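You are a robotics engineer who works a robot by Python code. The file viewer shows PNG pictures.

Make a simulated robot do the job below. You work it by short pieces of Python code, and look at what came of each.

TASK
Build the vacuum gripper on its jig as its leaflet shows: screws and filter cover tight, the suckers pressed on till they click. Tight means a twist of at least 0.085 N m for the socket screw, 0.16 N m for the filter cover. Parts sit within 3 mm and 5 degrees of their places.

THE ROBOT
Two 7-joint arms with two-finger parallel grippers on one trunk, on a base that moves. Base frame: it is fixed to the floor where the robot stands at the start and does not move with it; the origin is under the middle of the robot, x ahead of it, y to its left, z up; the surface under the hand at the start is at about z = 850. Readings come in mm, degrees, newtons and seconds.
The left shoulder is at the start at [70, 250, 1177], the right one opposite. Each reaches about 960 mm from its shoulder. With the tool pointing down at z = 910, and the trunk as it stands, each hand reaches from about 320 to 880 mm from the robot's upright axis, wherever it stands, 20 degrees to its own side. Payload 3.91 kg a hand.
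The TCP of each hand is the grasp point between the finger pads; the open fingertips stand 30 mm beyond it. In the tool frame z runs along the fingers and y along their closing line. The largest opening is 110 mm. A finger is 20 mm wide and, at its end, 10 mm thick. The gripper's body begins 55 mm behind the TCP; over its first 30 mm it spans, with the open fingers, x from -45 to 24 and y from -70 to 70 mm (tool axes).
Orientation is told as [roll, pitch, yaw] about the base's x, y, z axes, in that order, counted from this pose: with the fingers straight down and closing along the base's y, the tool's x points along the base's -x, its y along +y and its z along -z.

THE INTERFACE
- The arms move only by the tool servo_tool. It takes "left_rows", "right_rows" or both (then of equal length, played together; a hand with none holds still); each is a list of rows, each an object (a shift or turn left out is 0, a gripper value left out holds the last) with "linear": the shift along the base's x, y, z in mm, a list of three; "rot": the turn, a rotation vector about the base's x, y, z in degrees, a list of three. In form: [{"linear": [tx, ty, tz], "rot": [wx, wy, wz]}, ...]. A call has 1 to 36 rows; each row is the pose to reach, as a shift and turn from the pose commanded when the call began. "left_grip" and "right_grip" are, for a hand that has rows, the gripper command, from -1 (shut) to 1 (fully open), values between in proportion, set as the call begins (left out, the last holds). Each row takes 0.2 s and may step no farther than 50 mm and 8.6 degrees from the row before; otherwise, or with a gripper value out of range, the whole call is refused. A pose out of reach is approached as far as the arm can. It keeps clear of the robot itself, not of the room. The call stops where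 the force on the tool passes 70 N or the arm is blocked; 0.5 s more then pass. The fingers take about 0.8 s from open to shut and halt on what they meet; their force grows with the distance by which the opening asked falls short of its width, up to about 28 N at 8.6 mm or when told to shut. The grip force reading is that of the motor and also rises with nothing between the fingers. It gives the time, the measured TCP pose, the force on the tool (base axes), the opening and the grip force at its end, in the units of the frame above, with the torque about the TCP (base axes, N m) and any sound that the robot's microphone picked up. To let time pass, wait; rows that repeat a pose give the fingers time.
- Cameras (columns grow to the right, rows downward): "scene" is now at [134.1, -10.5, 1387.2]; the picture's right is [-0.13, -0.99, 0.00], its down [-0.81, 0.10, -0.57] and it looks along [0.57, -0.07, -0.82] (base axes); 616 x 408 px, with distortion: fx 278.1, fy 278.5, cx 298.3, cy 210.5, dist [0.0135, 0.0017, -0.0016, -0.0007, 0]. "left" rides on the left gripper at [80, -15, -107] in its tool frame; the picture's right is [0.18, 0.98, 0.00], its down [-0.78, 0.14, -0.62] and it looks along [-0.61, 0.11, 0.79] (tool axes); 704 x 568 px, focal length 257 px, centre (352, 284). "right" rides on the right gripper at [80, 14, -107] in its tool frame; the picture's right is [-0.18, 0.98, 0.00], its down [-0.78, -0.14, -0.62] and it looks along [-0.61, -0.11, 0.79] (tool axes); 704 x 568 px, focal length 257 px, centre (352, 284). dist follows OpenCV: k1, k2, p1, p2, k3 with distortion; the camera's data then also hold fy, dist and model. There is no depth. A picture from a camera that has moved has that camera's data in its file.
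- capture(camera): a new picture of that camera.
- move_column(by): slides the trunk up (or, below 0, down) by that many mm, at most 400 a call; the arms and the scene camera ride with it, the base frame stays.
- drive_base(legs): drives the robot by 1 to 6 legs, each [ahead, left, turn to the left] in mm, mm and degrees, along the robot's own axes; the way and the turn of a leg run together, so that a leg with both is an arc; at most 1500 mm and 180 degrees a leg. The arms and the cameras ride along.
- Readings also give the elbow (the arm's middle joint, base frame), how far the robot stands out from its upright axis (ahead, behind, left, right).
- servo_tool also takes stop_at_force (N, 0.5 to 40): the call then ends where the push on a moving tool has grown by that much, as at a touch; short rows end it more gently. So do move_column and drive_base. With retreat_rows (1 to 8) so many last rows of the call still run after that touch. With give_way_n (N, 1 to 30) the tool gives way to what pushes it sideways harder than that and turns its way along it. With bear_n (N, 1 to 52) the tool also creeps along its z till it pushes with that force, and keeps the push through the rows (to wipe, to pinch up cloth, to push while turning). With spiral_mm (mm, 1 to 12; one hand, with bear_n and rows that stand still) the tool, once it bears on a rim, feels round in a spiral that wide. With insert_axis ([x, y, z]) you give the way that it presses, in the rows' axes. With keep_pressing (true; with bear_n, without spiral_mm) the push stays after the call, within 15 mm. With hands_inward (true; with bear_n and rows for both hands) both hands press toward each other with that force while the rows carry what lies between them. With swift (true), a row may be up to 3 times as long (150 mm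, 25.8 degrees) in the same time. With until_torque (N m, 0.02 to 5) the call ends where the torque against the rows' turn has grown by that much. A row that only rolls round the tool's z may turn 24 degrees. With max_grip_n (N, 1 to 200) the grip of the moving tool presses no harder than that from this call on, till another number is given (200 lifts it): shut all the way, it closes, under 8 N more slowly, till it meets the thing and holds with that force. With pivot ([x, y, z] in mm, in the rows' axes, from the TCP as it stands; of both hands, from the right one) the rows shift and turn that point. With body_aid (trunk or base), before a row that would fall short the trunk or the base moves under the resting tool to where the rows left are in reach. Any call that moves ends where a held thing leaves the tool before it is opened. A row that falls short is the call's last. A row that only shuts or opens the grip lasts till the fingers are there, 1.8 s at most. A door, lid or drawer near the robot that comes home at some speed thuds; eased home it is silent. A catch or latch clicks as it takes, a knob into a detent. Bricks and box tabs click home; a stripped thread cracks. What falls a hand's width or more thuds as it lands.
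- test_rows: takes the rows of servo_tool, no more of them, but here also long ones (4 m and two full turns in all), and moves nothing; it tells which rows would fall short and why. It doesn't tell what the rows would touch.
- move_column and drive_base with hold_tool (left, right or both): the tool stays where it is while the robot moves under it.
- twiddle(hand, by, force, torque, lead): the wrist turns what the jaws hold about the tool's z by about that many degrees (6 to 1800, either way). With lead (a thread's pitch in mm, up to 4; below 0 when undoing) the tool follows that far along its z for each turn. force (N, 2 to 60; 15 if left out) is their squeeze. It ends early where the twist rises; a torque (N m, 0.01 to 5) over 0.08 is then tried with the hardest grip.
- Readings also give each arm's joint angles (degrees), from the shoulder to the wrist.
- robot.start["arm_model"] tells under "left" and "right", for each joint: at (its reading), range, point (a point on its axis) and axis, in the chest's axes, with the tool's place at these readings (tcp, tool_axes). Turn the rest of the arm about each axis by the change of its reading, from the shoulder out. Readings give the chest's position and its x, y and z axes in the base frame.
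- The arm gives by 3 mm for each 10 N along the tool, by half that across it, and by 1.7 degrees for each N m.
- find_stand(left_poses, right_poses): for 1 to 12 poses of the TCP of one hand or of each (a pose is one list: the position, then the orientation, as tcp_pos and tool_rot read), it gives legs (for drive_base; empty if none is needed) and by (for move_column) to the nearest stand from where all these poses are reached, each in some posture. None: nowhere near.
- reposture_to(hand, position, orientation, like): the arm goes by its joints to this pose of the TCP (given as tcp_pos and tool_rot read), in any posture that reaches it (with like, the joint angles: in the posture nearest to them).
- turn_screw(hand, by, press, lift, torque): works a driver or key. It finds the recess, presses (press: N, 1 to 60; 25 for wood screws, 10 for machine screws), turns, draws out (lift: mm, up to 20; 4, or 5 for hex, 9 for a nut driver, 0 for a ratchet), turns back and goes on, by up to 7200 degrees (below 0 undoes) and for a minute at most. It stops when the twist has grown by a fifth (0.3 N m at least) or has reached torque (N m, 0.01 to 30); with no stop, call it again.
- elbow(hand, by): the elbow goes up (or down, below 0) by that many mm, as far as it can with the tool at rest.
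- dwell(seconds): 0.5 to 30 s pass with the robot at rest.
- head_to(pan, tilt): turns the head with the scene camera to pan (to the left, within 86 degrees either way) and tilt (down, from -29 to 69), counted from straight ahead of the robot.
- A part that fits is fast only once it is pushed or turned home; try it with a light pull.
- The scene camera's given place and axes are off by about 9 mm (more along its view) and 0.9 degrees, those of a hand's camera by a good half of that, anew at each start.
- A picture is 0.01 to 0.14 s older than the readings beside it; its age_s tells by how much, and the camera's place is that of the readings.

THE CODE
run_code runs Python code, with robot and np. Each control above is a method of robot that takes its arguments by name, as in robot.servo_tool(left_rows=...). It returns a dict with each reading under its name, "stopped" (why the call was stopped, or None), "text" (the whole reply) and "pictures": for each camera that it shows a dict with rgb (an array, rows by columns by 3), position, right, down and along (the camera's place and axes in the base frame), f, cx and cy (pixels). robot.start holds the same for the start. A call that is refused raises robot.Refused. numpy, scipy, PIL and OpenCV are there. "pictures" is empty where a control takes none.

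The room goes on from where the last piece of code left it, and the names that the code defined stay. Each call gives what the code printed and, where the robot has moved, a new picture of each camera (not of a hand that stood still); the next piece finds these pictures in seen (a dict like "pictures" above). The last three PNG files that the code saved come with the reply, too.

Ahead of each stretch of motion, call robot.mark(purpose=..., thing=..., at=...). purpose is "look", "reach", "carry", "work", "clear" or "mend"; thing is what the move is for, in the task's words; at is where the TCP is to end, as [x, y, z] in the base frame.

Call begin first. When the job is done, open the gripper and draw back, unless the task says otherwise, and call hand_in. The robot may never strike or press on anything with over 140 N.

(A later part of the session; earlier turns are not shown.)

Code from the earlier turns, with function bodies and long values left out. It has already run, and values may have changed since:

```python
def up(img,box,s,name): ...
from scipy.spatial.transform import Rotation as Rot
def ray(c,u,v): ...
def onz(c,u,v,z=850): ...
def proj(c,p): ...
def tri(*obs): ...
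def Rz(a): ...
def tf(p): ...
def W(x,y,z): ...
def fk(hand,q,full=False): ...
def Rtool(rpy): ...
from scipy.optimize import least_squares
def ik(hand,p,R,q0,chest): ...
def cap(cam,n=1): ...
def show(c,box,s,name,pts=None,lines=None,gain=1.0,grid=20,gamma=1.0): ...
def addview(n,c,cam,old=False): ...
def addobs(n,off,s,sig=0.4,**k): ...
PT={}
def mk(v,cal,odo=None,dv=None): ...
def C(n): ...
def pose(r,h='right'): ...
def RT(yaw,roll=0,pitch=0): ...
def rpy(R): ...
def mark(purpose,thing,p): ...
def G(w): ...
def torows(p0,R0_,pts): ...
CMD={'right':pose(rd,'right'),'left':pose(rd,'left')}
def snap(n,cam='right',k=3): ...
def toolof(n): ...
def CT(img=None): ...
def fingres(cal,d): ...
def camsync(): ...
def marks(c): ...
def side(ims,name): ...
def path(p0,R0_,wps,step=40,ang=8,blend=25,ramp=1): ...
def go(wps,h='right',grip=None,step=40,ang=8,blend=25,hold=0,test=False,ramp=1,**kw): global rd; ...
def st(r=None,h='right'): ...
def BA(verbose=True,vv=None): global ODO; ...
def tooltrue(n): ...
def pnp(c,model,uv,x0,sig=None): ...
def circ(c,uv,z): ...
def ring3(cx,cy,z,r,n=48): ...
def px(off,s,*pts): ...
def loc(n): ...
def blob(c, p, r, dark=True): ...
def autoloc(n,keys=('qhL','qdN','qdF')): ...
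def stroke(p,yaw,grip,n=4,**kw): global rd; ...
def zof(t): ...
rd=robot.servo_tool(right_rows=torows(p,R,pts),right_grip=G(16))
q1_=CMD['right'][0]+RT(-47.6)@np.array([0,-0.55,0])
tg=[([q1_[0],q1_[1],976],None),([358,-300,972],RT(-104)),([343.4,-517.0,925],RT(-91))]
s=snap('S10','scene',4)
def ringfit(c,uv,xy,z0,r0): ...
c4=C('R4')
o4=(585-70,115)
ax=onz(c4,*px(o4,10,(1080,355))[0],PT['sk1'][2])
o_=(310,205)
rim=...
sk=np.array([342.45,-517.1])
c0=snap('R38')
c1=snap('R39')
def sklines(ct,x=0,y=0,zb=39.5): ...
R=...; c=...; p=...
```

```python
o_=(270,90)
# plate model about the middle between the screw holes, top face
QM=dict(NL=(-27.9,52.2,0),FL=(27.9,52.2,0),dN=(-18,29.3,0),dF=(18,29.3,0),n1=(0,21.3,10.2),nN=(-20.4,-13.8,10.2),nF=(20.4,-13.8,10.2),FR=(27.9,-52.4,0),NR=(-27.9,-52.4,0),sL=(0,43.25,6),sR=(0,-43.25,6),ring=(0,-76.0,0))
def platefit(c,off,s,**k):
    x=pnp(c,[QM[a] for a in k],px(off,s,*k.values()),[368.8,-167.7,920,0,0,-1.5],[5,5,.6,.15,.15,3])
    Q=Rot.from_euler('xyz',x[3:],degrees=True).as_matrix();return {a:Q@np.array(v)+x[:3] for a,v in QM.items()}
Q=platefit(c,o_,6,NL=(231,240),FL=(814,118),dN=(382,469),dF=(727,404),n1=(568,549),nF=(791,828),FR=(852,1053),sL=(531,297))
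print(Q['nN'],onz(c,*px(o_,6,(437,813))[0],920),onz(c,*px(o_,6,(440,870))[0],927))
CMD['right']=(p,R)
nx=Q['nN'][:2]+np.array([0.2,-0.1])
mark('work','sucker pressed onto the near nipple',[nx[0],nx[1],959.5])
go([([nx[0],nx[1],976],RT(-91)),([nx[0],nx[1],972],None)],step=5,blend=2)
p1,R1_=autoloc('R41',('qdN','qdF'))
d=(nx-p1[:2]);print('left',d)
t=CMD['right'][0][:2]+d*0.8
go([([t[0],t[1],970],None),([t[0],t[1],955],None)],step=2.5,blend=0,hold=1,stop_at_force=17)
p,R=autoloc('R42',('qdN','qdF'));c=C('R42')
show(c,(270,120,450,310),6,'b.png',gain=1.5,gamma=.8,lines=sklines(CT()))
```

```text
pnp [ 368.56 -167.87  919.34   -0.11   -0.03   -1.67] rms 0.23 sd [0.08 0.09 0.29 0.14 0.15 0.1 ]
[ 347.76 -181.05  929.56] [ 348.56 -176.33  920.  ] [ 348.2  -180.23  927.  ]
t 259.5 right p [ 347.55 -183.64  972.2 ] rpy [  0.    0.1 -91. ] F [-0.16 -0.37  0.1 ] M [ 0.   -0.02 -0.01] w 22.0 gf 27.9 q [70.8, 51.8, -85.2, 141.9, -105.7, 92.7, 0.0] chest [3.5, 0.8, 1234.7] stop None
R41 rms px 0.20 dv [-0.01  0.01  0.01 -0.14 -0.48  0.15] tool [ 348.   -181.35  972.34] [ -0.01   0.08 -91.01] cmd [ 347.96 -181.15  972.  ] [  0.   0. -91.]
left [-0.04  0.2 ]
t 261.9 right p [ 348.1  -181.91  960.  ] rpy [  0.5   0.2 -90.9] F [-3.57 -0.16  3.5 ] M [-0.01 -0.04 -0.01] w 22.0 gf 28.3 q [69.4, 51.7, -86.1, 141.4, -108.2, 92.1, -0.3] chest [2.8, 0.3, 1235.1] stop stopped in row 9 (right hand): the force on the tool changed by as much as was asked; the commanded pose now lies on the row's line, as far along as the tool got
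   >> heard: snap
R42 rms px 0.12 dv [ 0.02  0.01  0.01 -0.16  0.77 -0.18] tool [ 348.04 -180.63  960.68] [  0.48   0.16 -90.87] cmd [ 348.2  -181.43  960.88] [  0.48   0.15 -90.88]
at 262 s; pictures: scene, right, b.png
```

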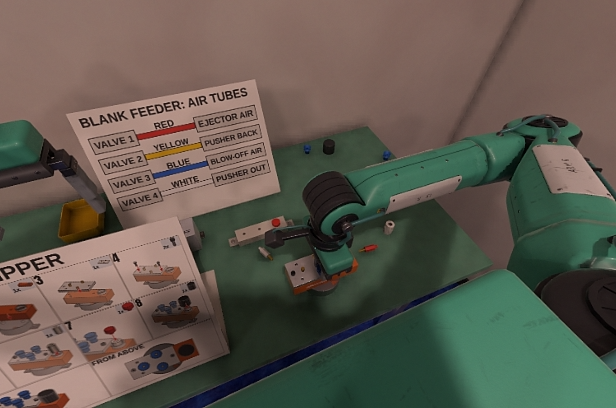

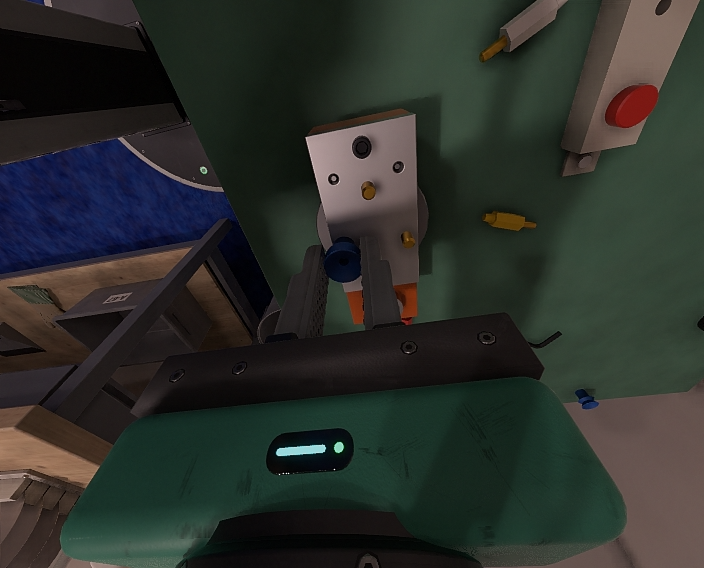

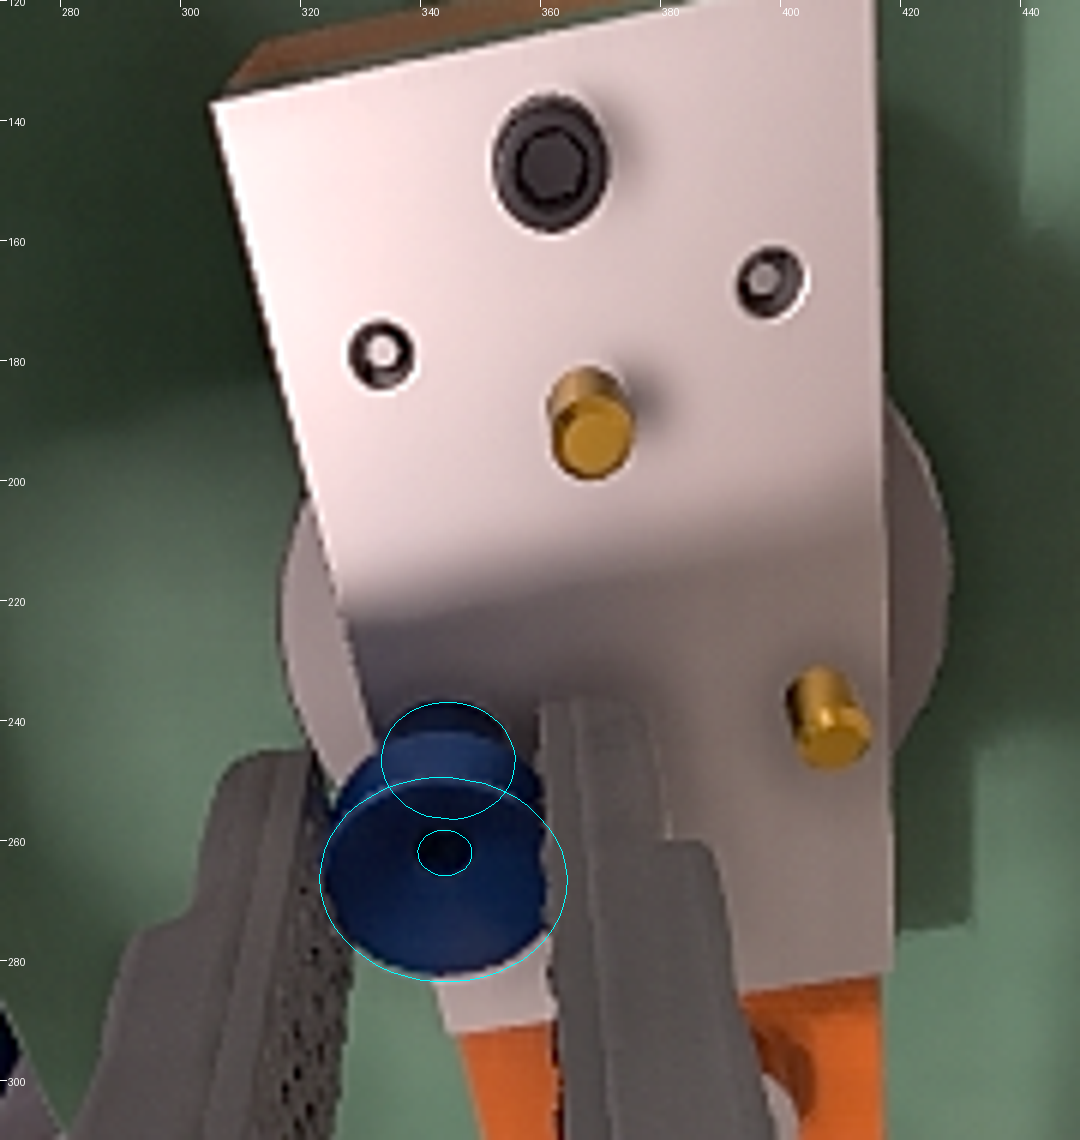

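```python
CMD['right']=(np.array([348.3,-181.0,959.6]),RT(-91))
def pull(dz=2.0):
    p0=CMD['right'][0].copy();go([(p0+[0,0,dz],None)],step=3,hold=2);return rd['right_ft_force'][2]
mark('work','sucker tried with a light pull',[348,-181,961])
f=pull(2.0)
p,R=autoloc('R43',('qdN','qdF'))
if f<-1.0:
    mark('clear','first sucker',[348,-181,990])
    go([CMD['right']],grip=32)
    mark('reach','second sucker',[655.9,-564.7,889.5])
    go([([348.3,-181,992],None),([450,-310,985],None),([655.9,-564.2,922],RT(-100))],step=44,blend=12,ramp=2)
    c=snap('R44');p,R=toolof('R44');print(p,rpy(R))
    show(c,(300,195,390,285),10,'a.png',gain=2,gamma=.7)
```

```text
t 262.5 right p [ 347.93 -182.06  960.  ] rpy [  0.6   0.2 -90.9] F [ 1.98  1.75 -4.5 ] M [ 0.   -0.04  0.03] w 22.0 gf 28.0 q [69.3, 51.8, -86.1, 141.6, -108.3, 92.0, -0.2] chest [3.5, 1.8, 1234.1] stop None
R43 rms px 0.09 dv [ 0.02  0.    0.01 -0.    0.87 -0.2 ] tool [ 348.06 -180.68  960.69] [  0.5    0.21 -90.85] cmd [ 348.3 -181.   961.6] [  0.   0. -91.]
t 263.5 right p [ 347.38 -182.8   959.7 ] rpy [  0.5   0.2 -90.9] F [-1.35  0.16  0.4 ] M [-0.03  0.01  0.03] w 31.6 gf 0.0 q [69.4, 51.8, -86.1, 141.6, -108.2, 92.1, -0.3] chest [3.3, 1.5, 1234.3] stop None
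t 267.7 right p [ 655.6  -566.65  921.8 ] rpy [  0.3   0.3 -99.9] F [-0.4   0.83 -0.5 ] M [0.01 0.01 0.02] w 31.6 gf 0.1 q [71.9, 58.7, -78.9, 64.8, -96.5, 81.4, -74.5] chest [5.1, -0.1, 1233.6] stop None
[ 655.48 -564.82  921.94] [  0.45   0.39 -99.98]
at 268 s; pictures: scene, right, a.png
```

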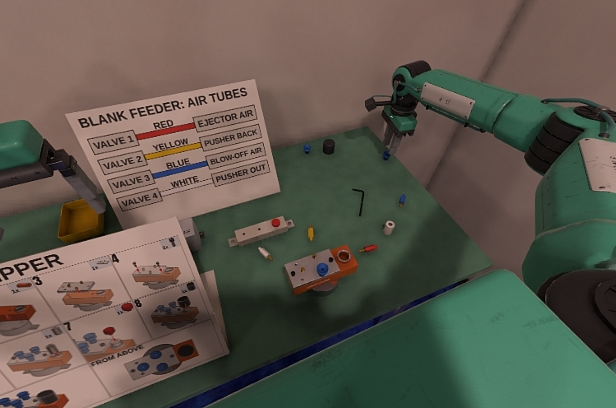

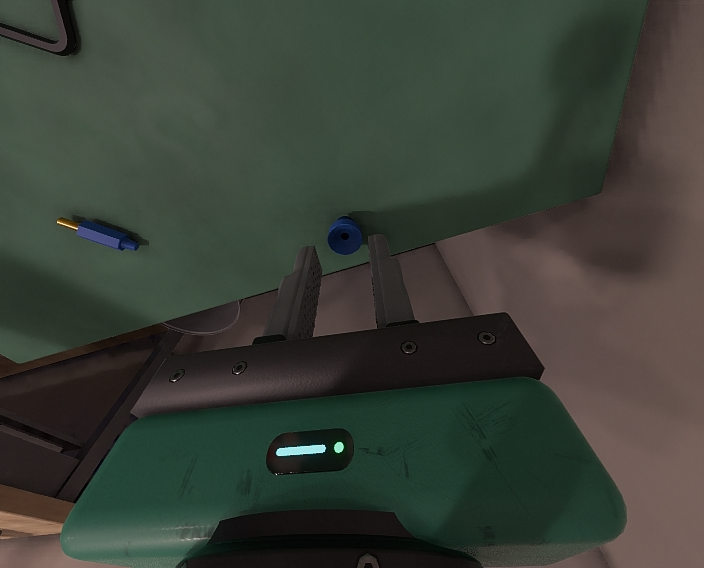

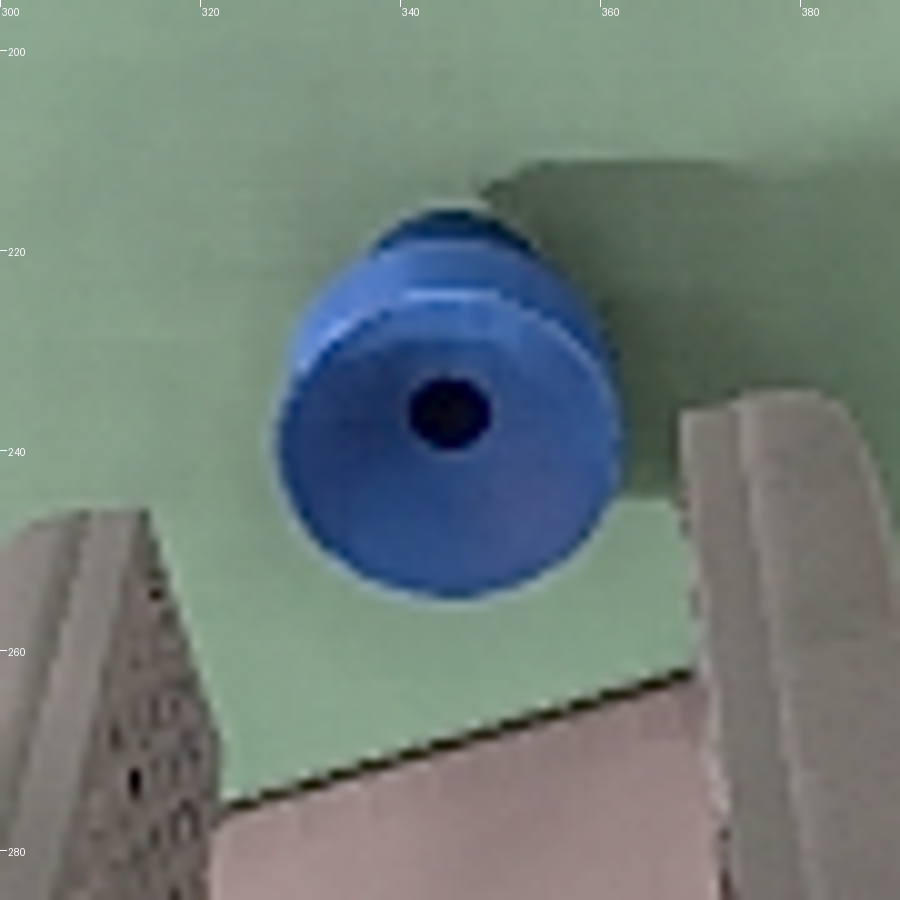

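```python
CMD['right']=toolof('R44')
sk=onz(c,345.0,236.3,868)[:2];print(sk)
go([([sk[0],sk[1],909],RT(-100)),([sk[0],sk[1],889.5],None)],step=16,ramp=2,grip=36)
c0=snap('R45')
go([CMD['right']],grip=0)
c1=snap('R46');print(toolof('R46')[0])
side([show(CT(c0),(300,215,390,305),8,None,gain=2,gamma=.7,lines=sklines(CT())),show(CT(c1),(300,215,390,305),8,None,gain=2,gamma=.7,lines=sklines(CT()))],'a.png')
if 19<rd['right_grip_width']<26:
    mark('carry','second sucker onto the far nipple',[388.6,-182.2,960])
    go([([sk[0]-2,sk[1]+3,915],None),([470,-300,988],RT(-128)),([388.3,-182.4,984],RT(-135))],step=40,ramp=3,blend=25)
    c=snap('R47');p,R=toolof('R47');print(p,rpy(R))
    show(c,(220,130,430,330),6,'b.png',gain=1.3,gamma=.8,pts=[proj(c,PT[k]) for k in PT if k[0]=='q'],lines=sklines(CT()))
```

```text
[ 655.98 -564.29]
t 269.2 right p [ 654.79 -564.53  890.6 ] rpy [  0.1  -0.1 -99.9] F [ 0.44 -0.74 -0.3 ] M [-0.02 -0.   -0.02] w 36.0 gf 0.0 q [69.4, 57.4, -79.4, 63.1, -97.0, 78.6, -74.8] chest [5.1, 0.0, 1233.6] stop None
t 269.8 right p [ 654.39 -565.45  890.4 ] rpy [  0.1  -0.1 -99.9] F [-0.71 -0.12  0.1 ] M [ 0.03  0.03 -0.01] w 21.7 gf 27.3 q [69.5, 57.2, -79.4, 62.8, -96.9, 78.7, -74.9] chest [5.1, 0.0, 1233.6] stop None
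[ 656.1  -564.18  889.78]
t 274.0 right p [ 387.83 -183.4   983.9 ] rpy [   0.    -0.2 -134.9] F [-0.38 -0.6   0.3 ] M [-0.01 -0.03 -0.02] w 21.7 gf 28.0 q [72.1, 50.7, -82.0, 136.0, -102.2, 94.2, 38.8] chest [4.1, 2.0, 1234.5] stop None
[ 389.7  -182.15  985.5 ] [   0.04   -0.22 -134.93]
at 274 s; pictures: scene, right, a.png, b.png
```

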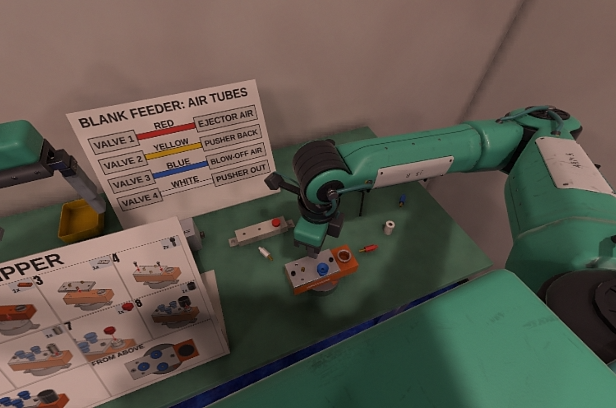

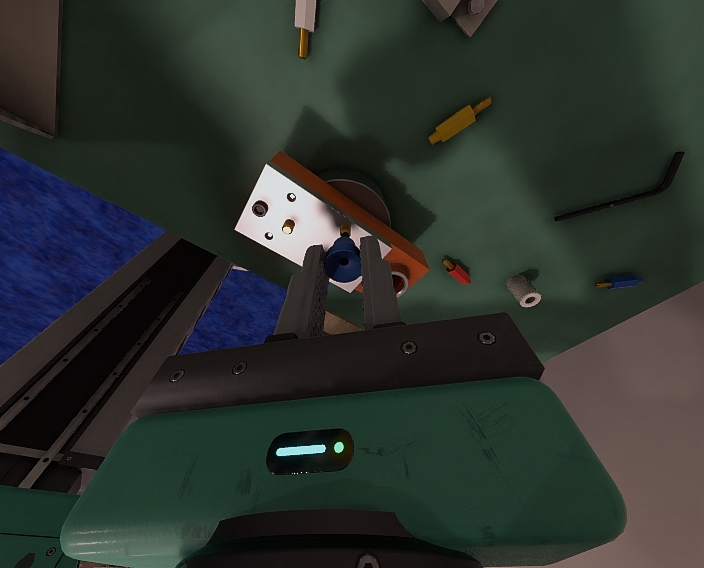

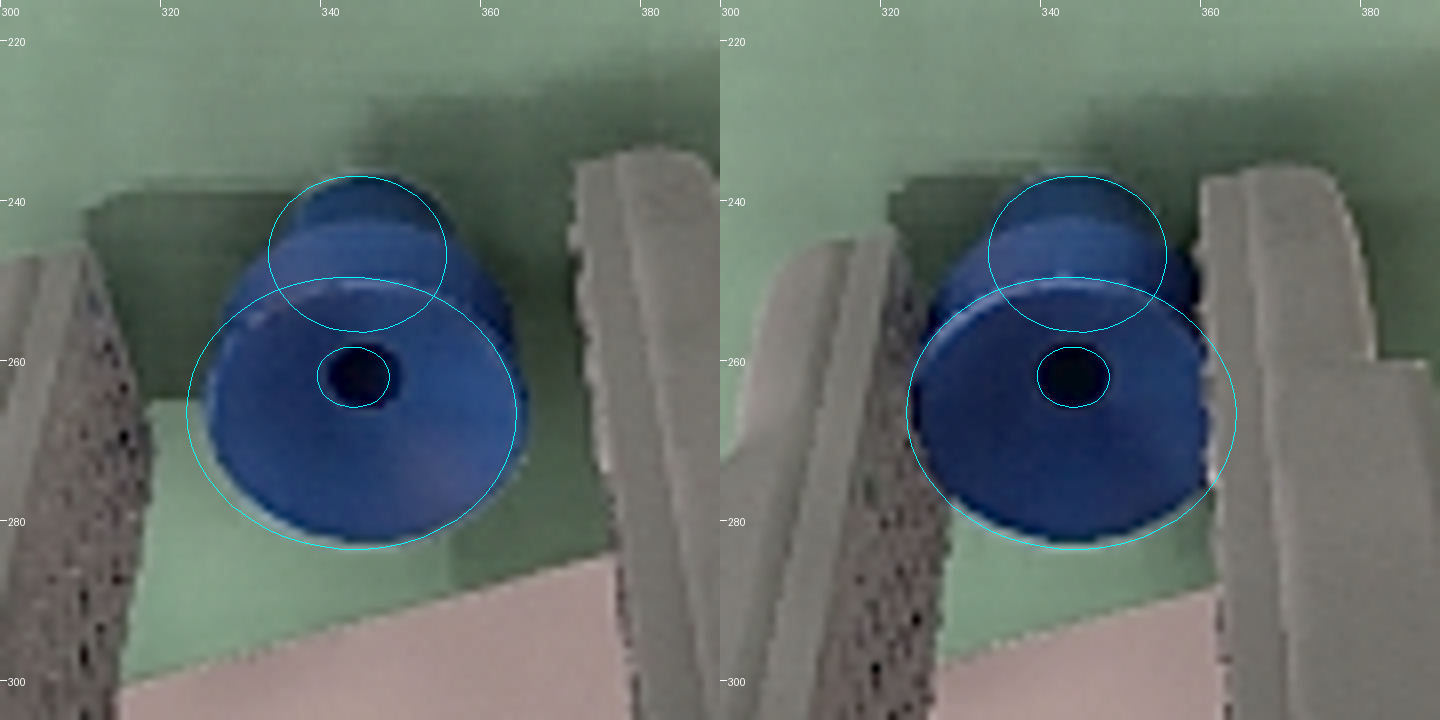

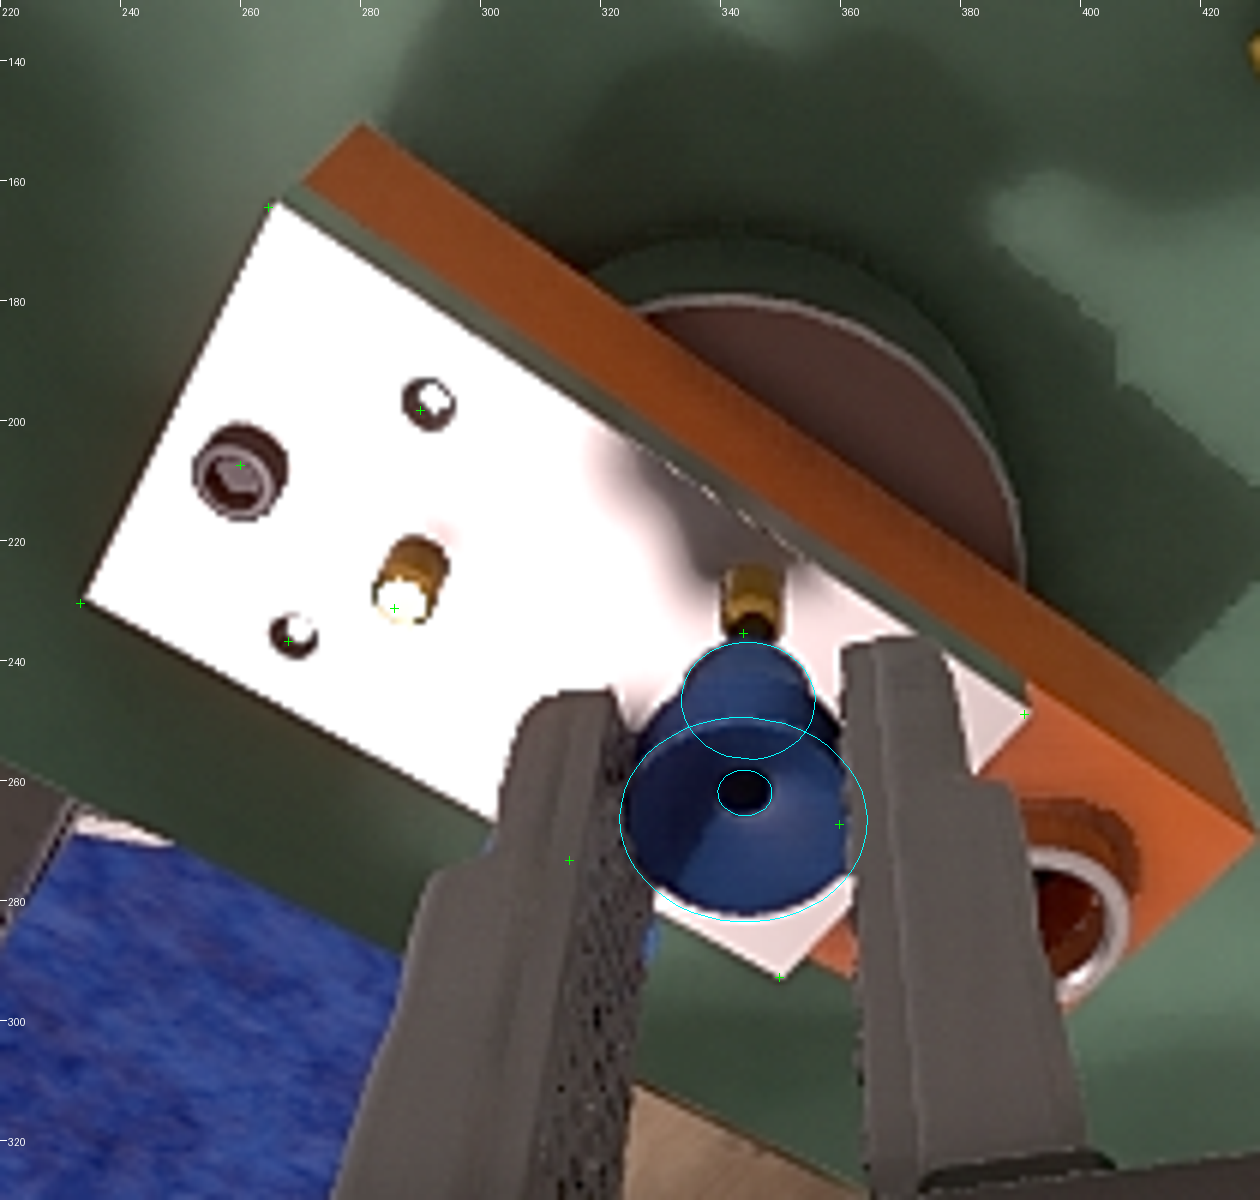

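```python
o_=(220,130)
Q=platefit(c,o_,6,NL=(84,597),FL=(275,199),dN=(294,635),dF=(429,404),n1=(400,602),nF=(750,628),FR=(1029,711),NR=(782,978),sL=(236,478))
print(Q['nF'])
CMD['right']=(p,R);dz=Q['nF'][2]-930.2
nx=Q['nF'][:2]-(RT(-135)@np.array([0.15,-0.15,0]))[:2]
mark('work','second sucker pressed onto the far nipple',[nx[0],nx[1],960])
go([([nx[0],nx[1],978+dz],RT(-135)),([nx[0],nx[1],955+dz],None)],step=3.2,blend=2,hold=1,stop_at_force=17)
snapped='snap' in rd['text'] or 'click' in rd['text']
c=snap('R48');p,R=toolof('R48');print(p,rpy(R))
show(c,(220,130,430,330),6,'b.png',gain=1.3,gamma=.8,pts=[proj(c,PT[k]) for k in PT if k[0]=='q'],lines=sklines(CT()))
if snapped:
    mark('work','second sucker tried with a light pull',[nx[0],nx[1],961])
    f=pull(1.0+0.25*max(0,rd['right_ft_force'][2]))
```

```text
pnp [ 369.76 -167.95  919.7    -0.08    0.04   -1.52] rms 0.28 sd [0.16 0.07 0.27 0.13 0.14 0.11]
[ 389.79 -182.28  929.91]
t 276.9 right p [ 388.91 -183.44  959.8 ] rpy [   0.1   -0.1 -134.9] F [-1.12  3.13  2.4 ] M [ 0.04  0.02 -0.02] w 21.7 gf 27.9 q [69.5, 50.7, -83.6, 134.9, -106.1, 92.4, 38.0] chest [3.6, 2.2, 1234.3] stop stopped in row 12 (right hand): the force on the tool changed by as much as was asked; the commanded pose now lies on the row's line, as far along as the tool got
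   >> heard: snap
[ 389.36 -182.25  960.61] [   0.17   -0.18 -135.03]
t 277.6 right p [ 389.   -183.48  959.8 ] rpy [   0.1   -0.1 -134.9] F [-0.03  2.64 -3.6 ] M [ 0.05 -0.04 -0.04] w 21.7 gf 28.5 q [69.5, 50.8, -83.6, 135.0, -106.1, 92.4, 38.0] chest [3.9, 2.4, 1234.4] stop None
at 278 s; pictures: scene, right, b.png
```

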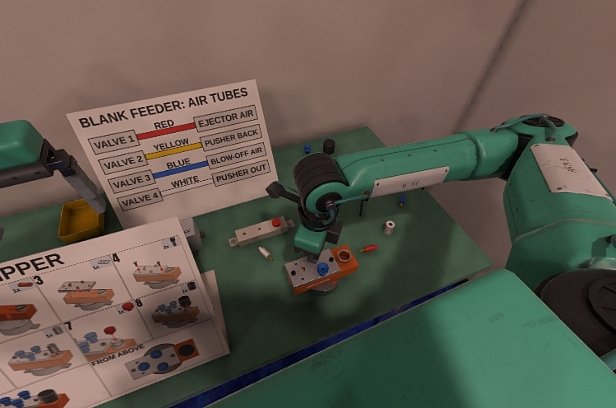

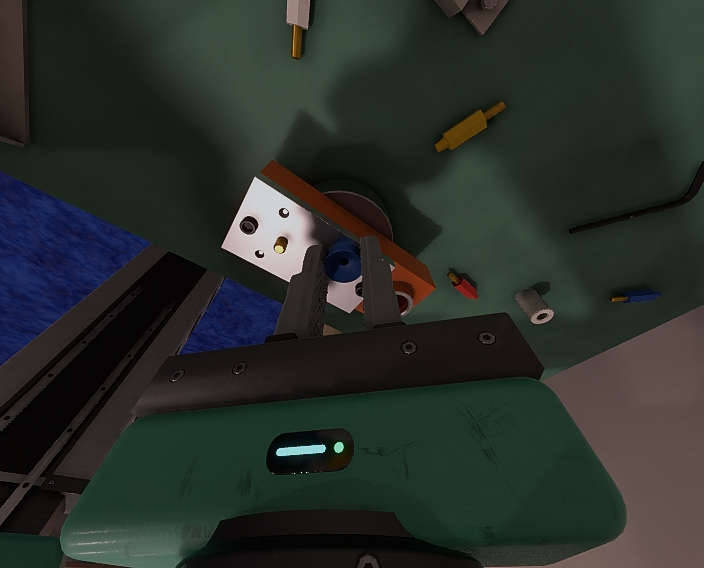

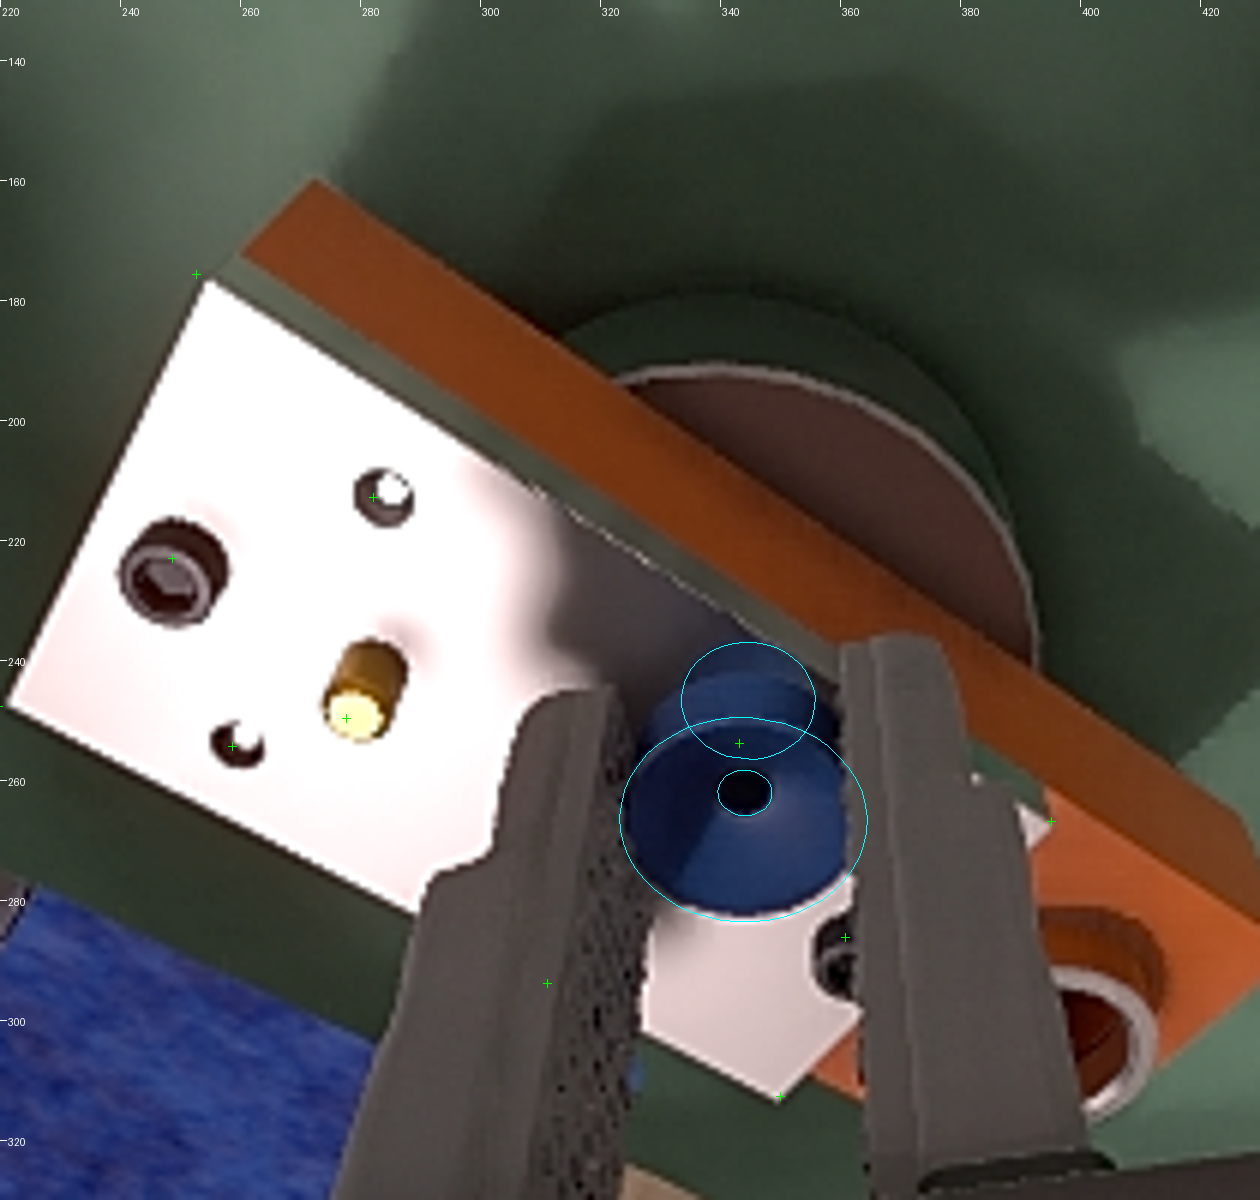

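```python
print('table corner',onz(C('R44'),601,192,850),onz(C('R44'),648,0,850),onz(C('R4'),400+680/4,1359/4,850),onz(C('R4'),400+1215/4,392/4,850))
print('floor corner',onz(C('R0'),312,268,0))
A=[];b=[]
for n,u,v in [('R44',440,250),('R44',470,307),('R37',520,282),('R37',600,372),('R1',205,232),('R1',60,382),('S3',430,182),('S3',455,130)]:
    o,d=ray(C(n),u,v);nn=np.array([-d[1],d[0]]);nn/=np.linalg.norm(nn);A.append(nn);b.append(nn@o[:2])
x=np.linalg.lstsq(np.array(A),np.array(b),rcond=None)[0];print('wall corner',x,np.array(A)@x-b)
TILT=18
def RTt(yaw,t): return RT(yaw)@Rot.from_euler('y',-t,degrees=True).as_matrix()
Rk=RTt(-10,TILT);print('tool z',Rk[:,2])
def tcp_for(pt,R,off): return np.array(pt,float)-R@np.array(off,float)
# bellows centre (z=864) on the tool axis 26 mm beyond the TCP
pk=tcp_for([787.2,-345.3,866],Rk,[0,0,24]);print(pk)
for q in [(-45,55,-55),(-45,-55,-55),(-45,55,-110),(-50,0,-190),(-10,28,31.5),(10,28,31.5),(-10,-28,31.5)]: print(q,pk+Rk@np.array(q))
p0=CMD['right'][0]
tg=[([p0[0],p0[1],992],None),([690,-338,965],RTt(-14,TILT)),(pk+[-4,0,34],Rk)]
go(tg,step=44,blend=12,ramp=2,ang=8.3,test=True)
```

```text
table corner [ 832.82 -605.23  850.  ] [ 835.3  -508.03  850.  ] [ 833.69 -576.23  850.  ] [ 840.47 -327.44  850.  ]
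floor corner [  839.83 -1097.2      0.  ]
wall corner [  837.59 -1100.99] [ -3.78   0.02  -3.06 -10.39   4.57   2.22   9.39   0.83]
tool z [ 0.3  -0.05 -0.95]
[ 779.9  -344.01  888.83]
(-45, 55, -55) [ 814.86 -294.33  955.04]
(-45, -55, -55) [ 795.76 -402.66  955.04]
(-45, 55, -110) [ 798.12 -291.38 1007.35]
(-50, 0, -190) [ 768.91 -342.07 1084.98]
(-10, 28, 31.5) [ 803.71 -319.78  861.96]
(10, 28, 31.5) [ 784.98 -316.48  855.78]
(-10, -28, 31.5) [ 793.99 -374.93  861.96]
20 every row is in reach
at 278 s; pictures: scene
```

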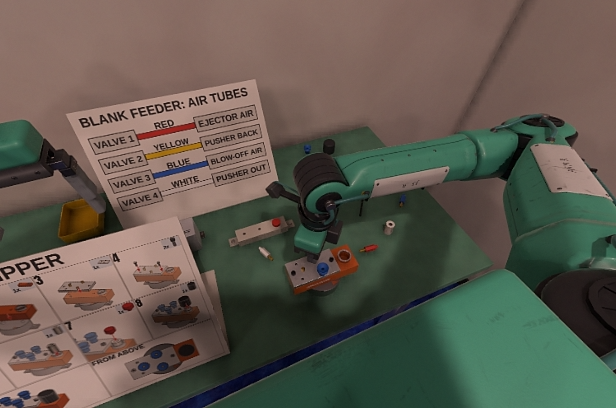

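```python
TILT=12;Rk=RTt(-12,TILT)
pk=tcp_for([787.2,-345.3,866],Rk,[0,0,24])
mark('clear','second sucker',[389.4,-182.3,992])
go([CMD['right']],grip=33)
mark('reach','third sucker',pk)
p0=CMD['right'][0]
tg=[([p0[0],p0[1],992],None),([690,-338,962],RTt(-22,TILT)),(pk+[-3,0,33],Rk)]
go(tg,step=44,blend=12,ramp=2,ang=8.3)
c=snap('R49');p,R=toolof('R49');print(p,rpy(R),rpy(Rk))
show(c,(290,190,390,290),10,'a.png',gain=2,gamma=.7,pts=[proj(c,[787.2,-345.3,868])])
```

```text
t 279.1 right p [ 387.71 -184.66  960.6 ] rpy [   0.1   -0.1 -134.9] F [ 0.58  0.07 -0.4 ] M [ 0.01 -0.04 -0.01] w 33.1 gf 0.0 q [69.5, 50.8, -83.6, 135.1, -106.1, 92.5, 38.0] chest [4.1, 1.8, 1234.5] stop None
t 283.2 right p [ 781.88 -345.71  921.  ] rpy [  0.2 -11.9 -11.9] F [-0.22 -0.99  0.2 ] M [ 0.04  0.04 -0.03] w 33.1 gf 0.0 q [77.9, 36.3, -87.0, 60.5, -103.8, 71.7, -142.1] chest [4.5, 2.8, 1236.3] stop None
[ 781.01 -344.39  921.78] [  0.28 -11.92 -11.81] [ -0. -12. -12.]
at 283 s; pictures: scene, right, a.png
```

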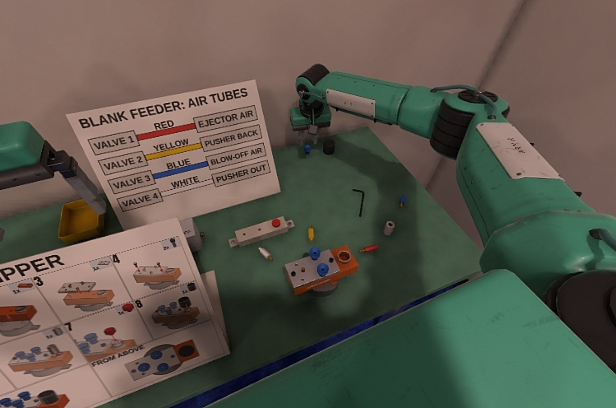

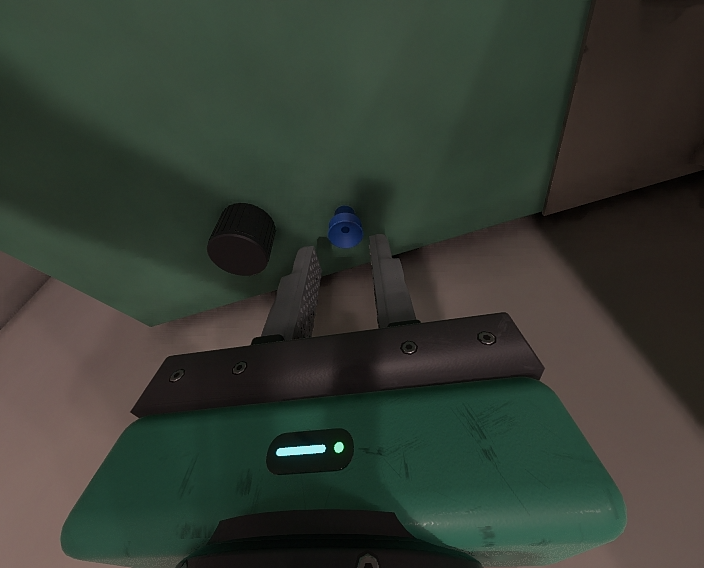

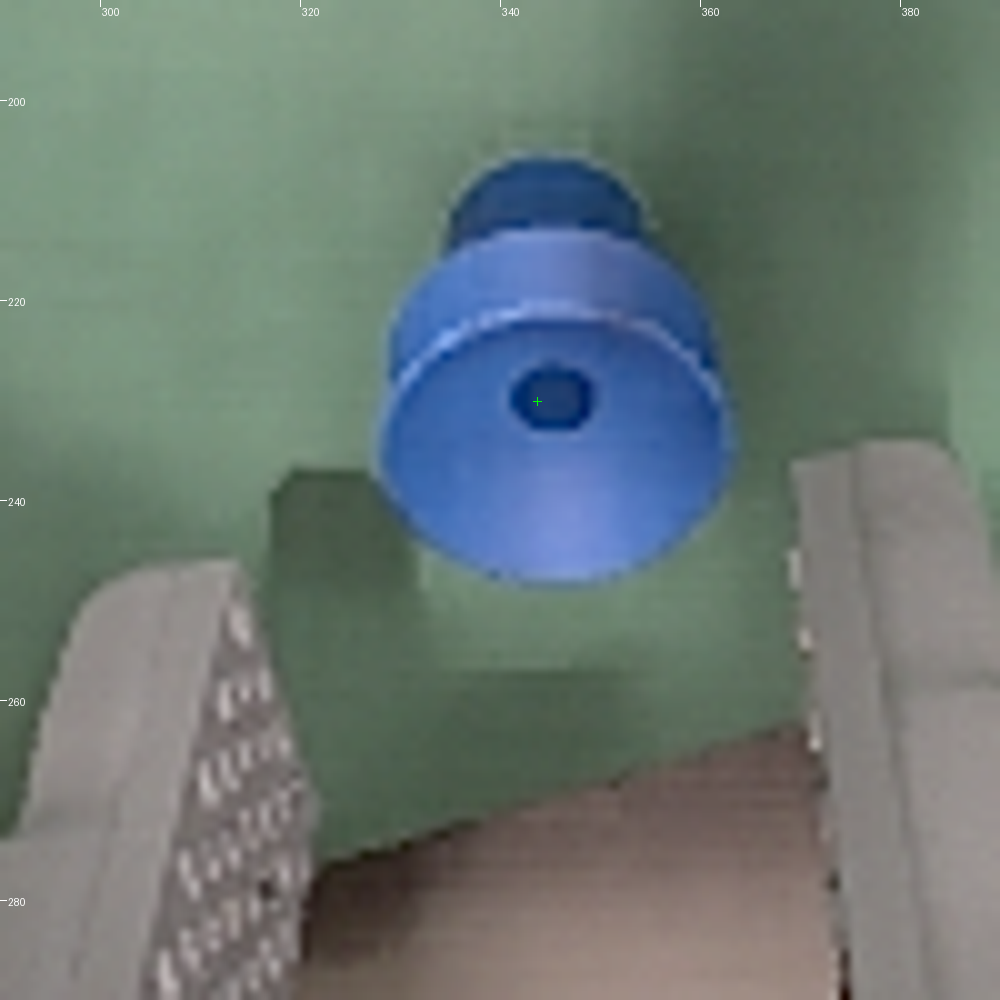

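```python
CMD['right']=toolof('R49')
sk=onz(c,345.2,229.8,868)[:2];print(sk)
pk=tcp_for([sk[0],sk[1],866.5],Rk,[0,0,24])
go([(pk+[0,0,19],Rk),(pk,None)],step=16,ramp=2,grip=37)
c0=snap('R50')
go([CMD['right']],grip=0)
c1=snap('R51');pg,Rg=toolof('R51');print(pg,rpy(Rg))
def skl2(ct):
    return [proj(ct,(ring3(sk[0],sk[1],z,r)-pk)@Rk) for z,r in[(873.6,12),(868,2.7),(850,7.3)]]
side([show(CT(c0),(300,215,390,305),8,None,gain=2,gamma=.7,lines=skl2(CT())),show(CT(c1),(300,215,390,305),8,None,gain=2,gamma=.7,lines=skl2(CT()))],'a.png')
off=Rk.T@(np.array([sk[0],sk[1],850])-pk);print(off)
Rp=RTt(-88,TILT)
if 19<rd['right_grip_width']<26:
    pp=tcp_for([369.2,-146.6,920.5],Rp,off)
    mark('carry','third sucker onto the last nipple',pp)
    go([(pk+[-5,1,28],None),([470,-185,992],RTt(-72,TILT)),(pp+[0,0,26],Rp)],step=40,ramp=3,blend=25)
    c=snap('R52');p,R=toolof('R52');print(p,rpy(R))
    show(c,(250,130,450,330),6,'b.png',gain=1.3,gamma=.8,pts=[proj(c,PT[k]) for k in PT if k[0]=='q'],lines=skl2(CT()))
```

```text
[ 787.32 -344.29]
t 284.6 right p [ 782.76 -344.24  891.1 ] rpy [ -0.2 -11.7 -12.1] F [ 0.1   0.72 -0.2 ] M [ 0.    0.03 -0.02] w 36.9 gf 0.0 q [75.7, 34.8, -87.5, 58.1, -104.5, 69.5, -142.3] chest [4.5, 2.6, 1236.2] stop None
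t 285.7 right p [ 780.17 -344.4   890.3 ] rpy [ -0.2 -11.7 -12. ] F [ 0.13  0.05 -0.7 ] M [0.02 0.   0.02] w 22.5 gf 28.1 q [75.7, 35.0, -87.5, 58.4, -104.5, 69.5, -142.1] chest [4.5, 2.7, 1236.2] stop None
[ 780.11 -343.72  889.64] [ -0.18 -11.61 -12.05]
[ 3.43  0.   40.14]
t 289.6 right p [ 367.06 -143.28  988.3 ] rpy [ -0.3 -11.9 -88.1] F [ 0.24  0.55 -0.4 ] M [0.01 0.02 0.  ] w 22.5 gf 28.7 q [82.1, 36.4, -93.6, 135.0, -98.9, 100.5, 7.0] chest [3.2, 1.8, 1233.7] stop None
[ 365.51 -142.12  988.14] [ -0.21 -12.   -88.11]
at 290 s; pictures: scene, right, a.png, b.png
```

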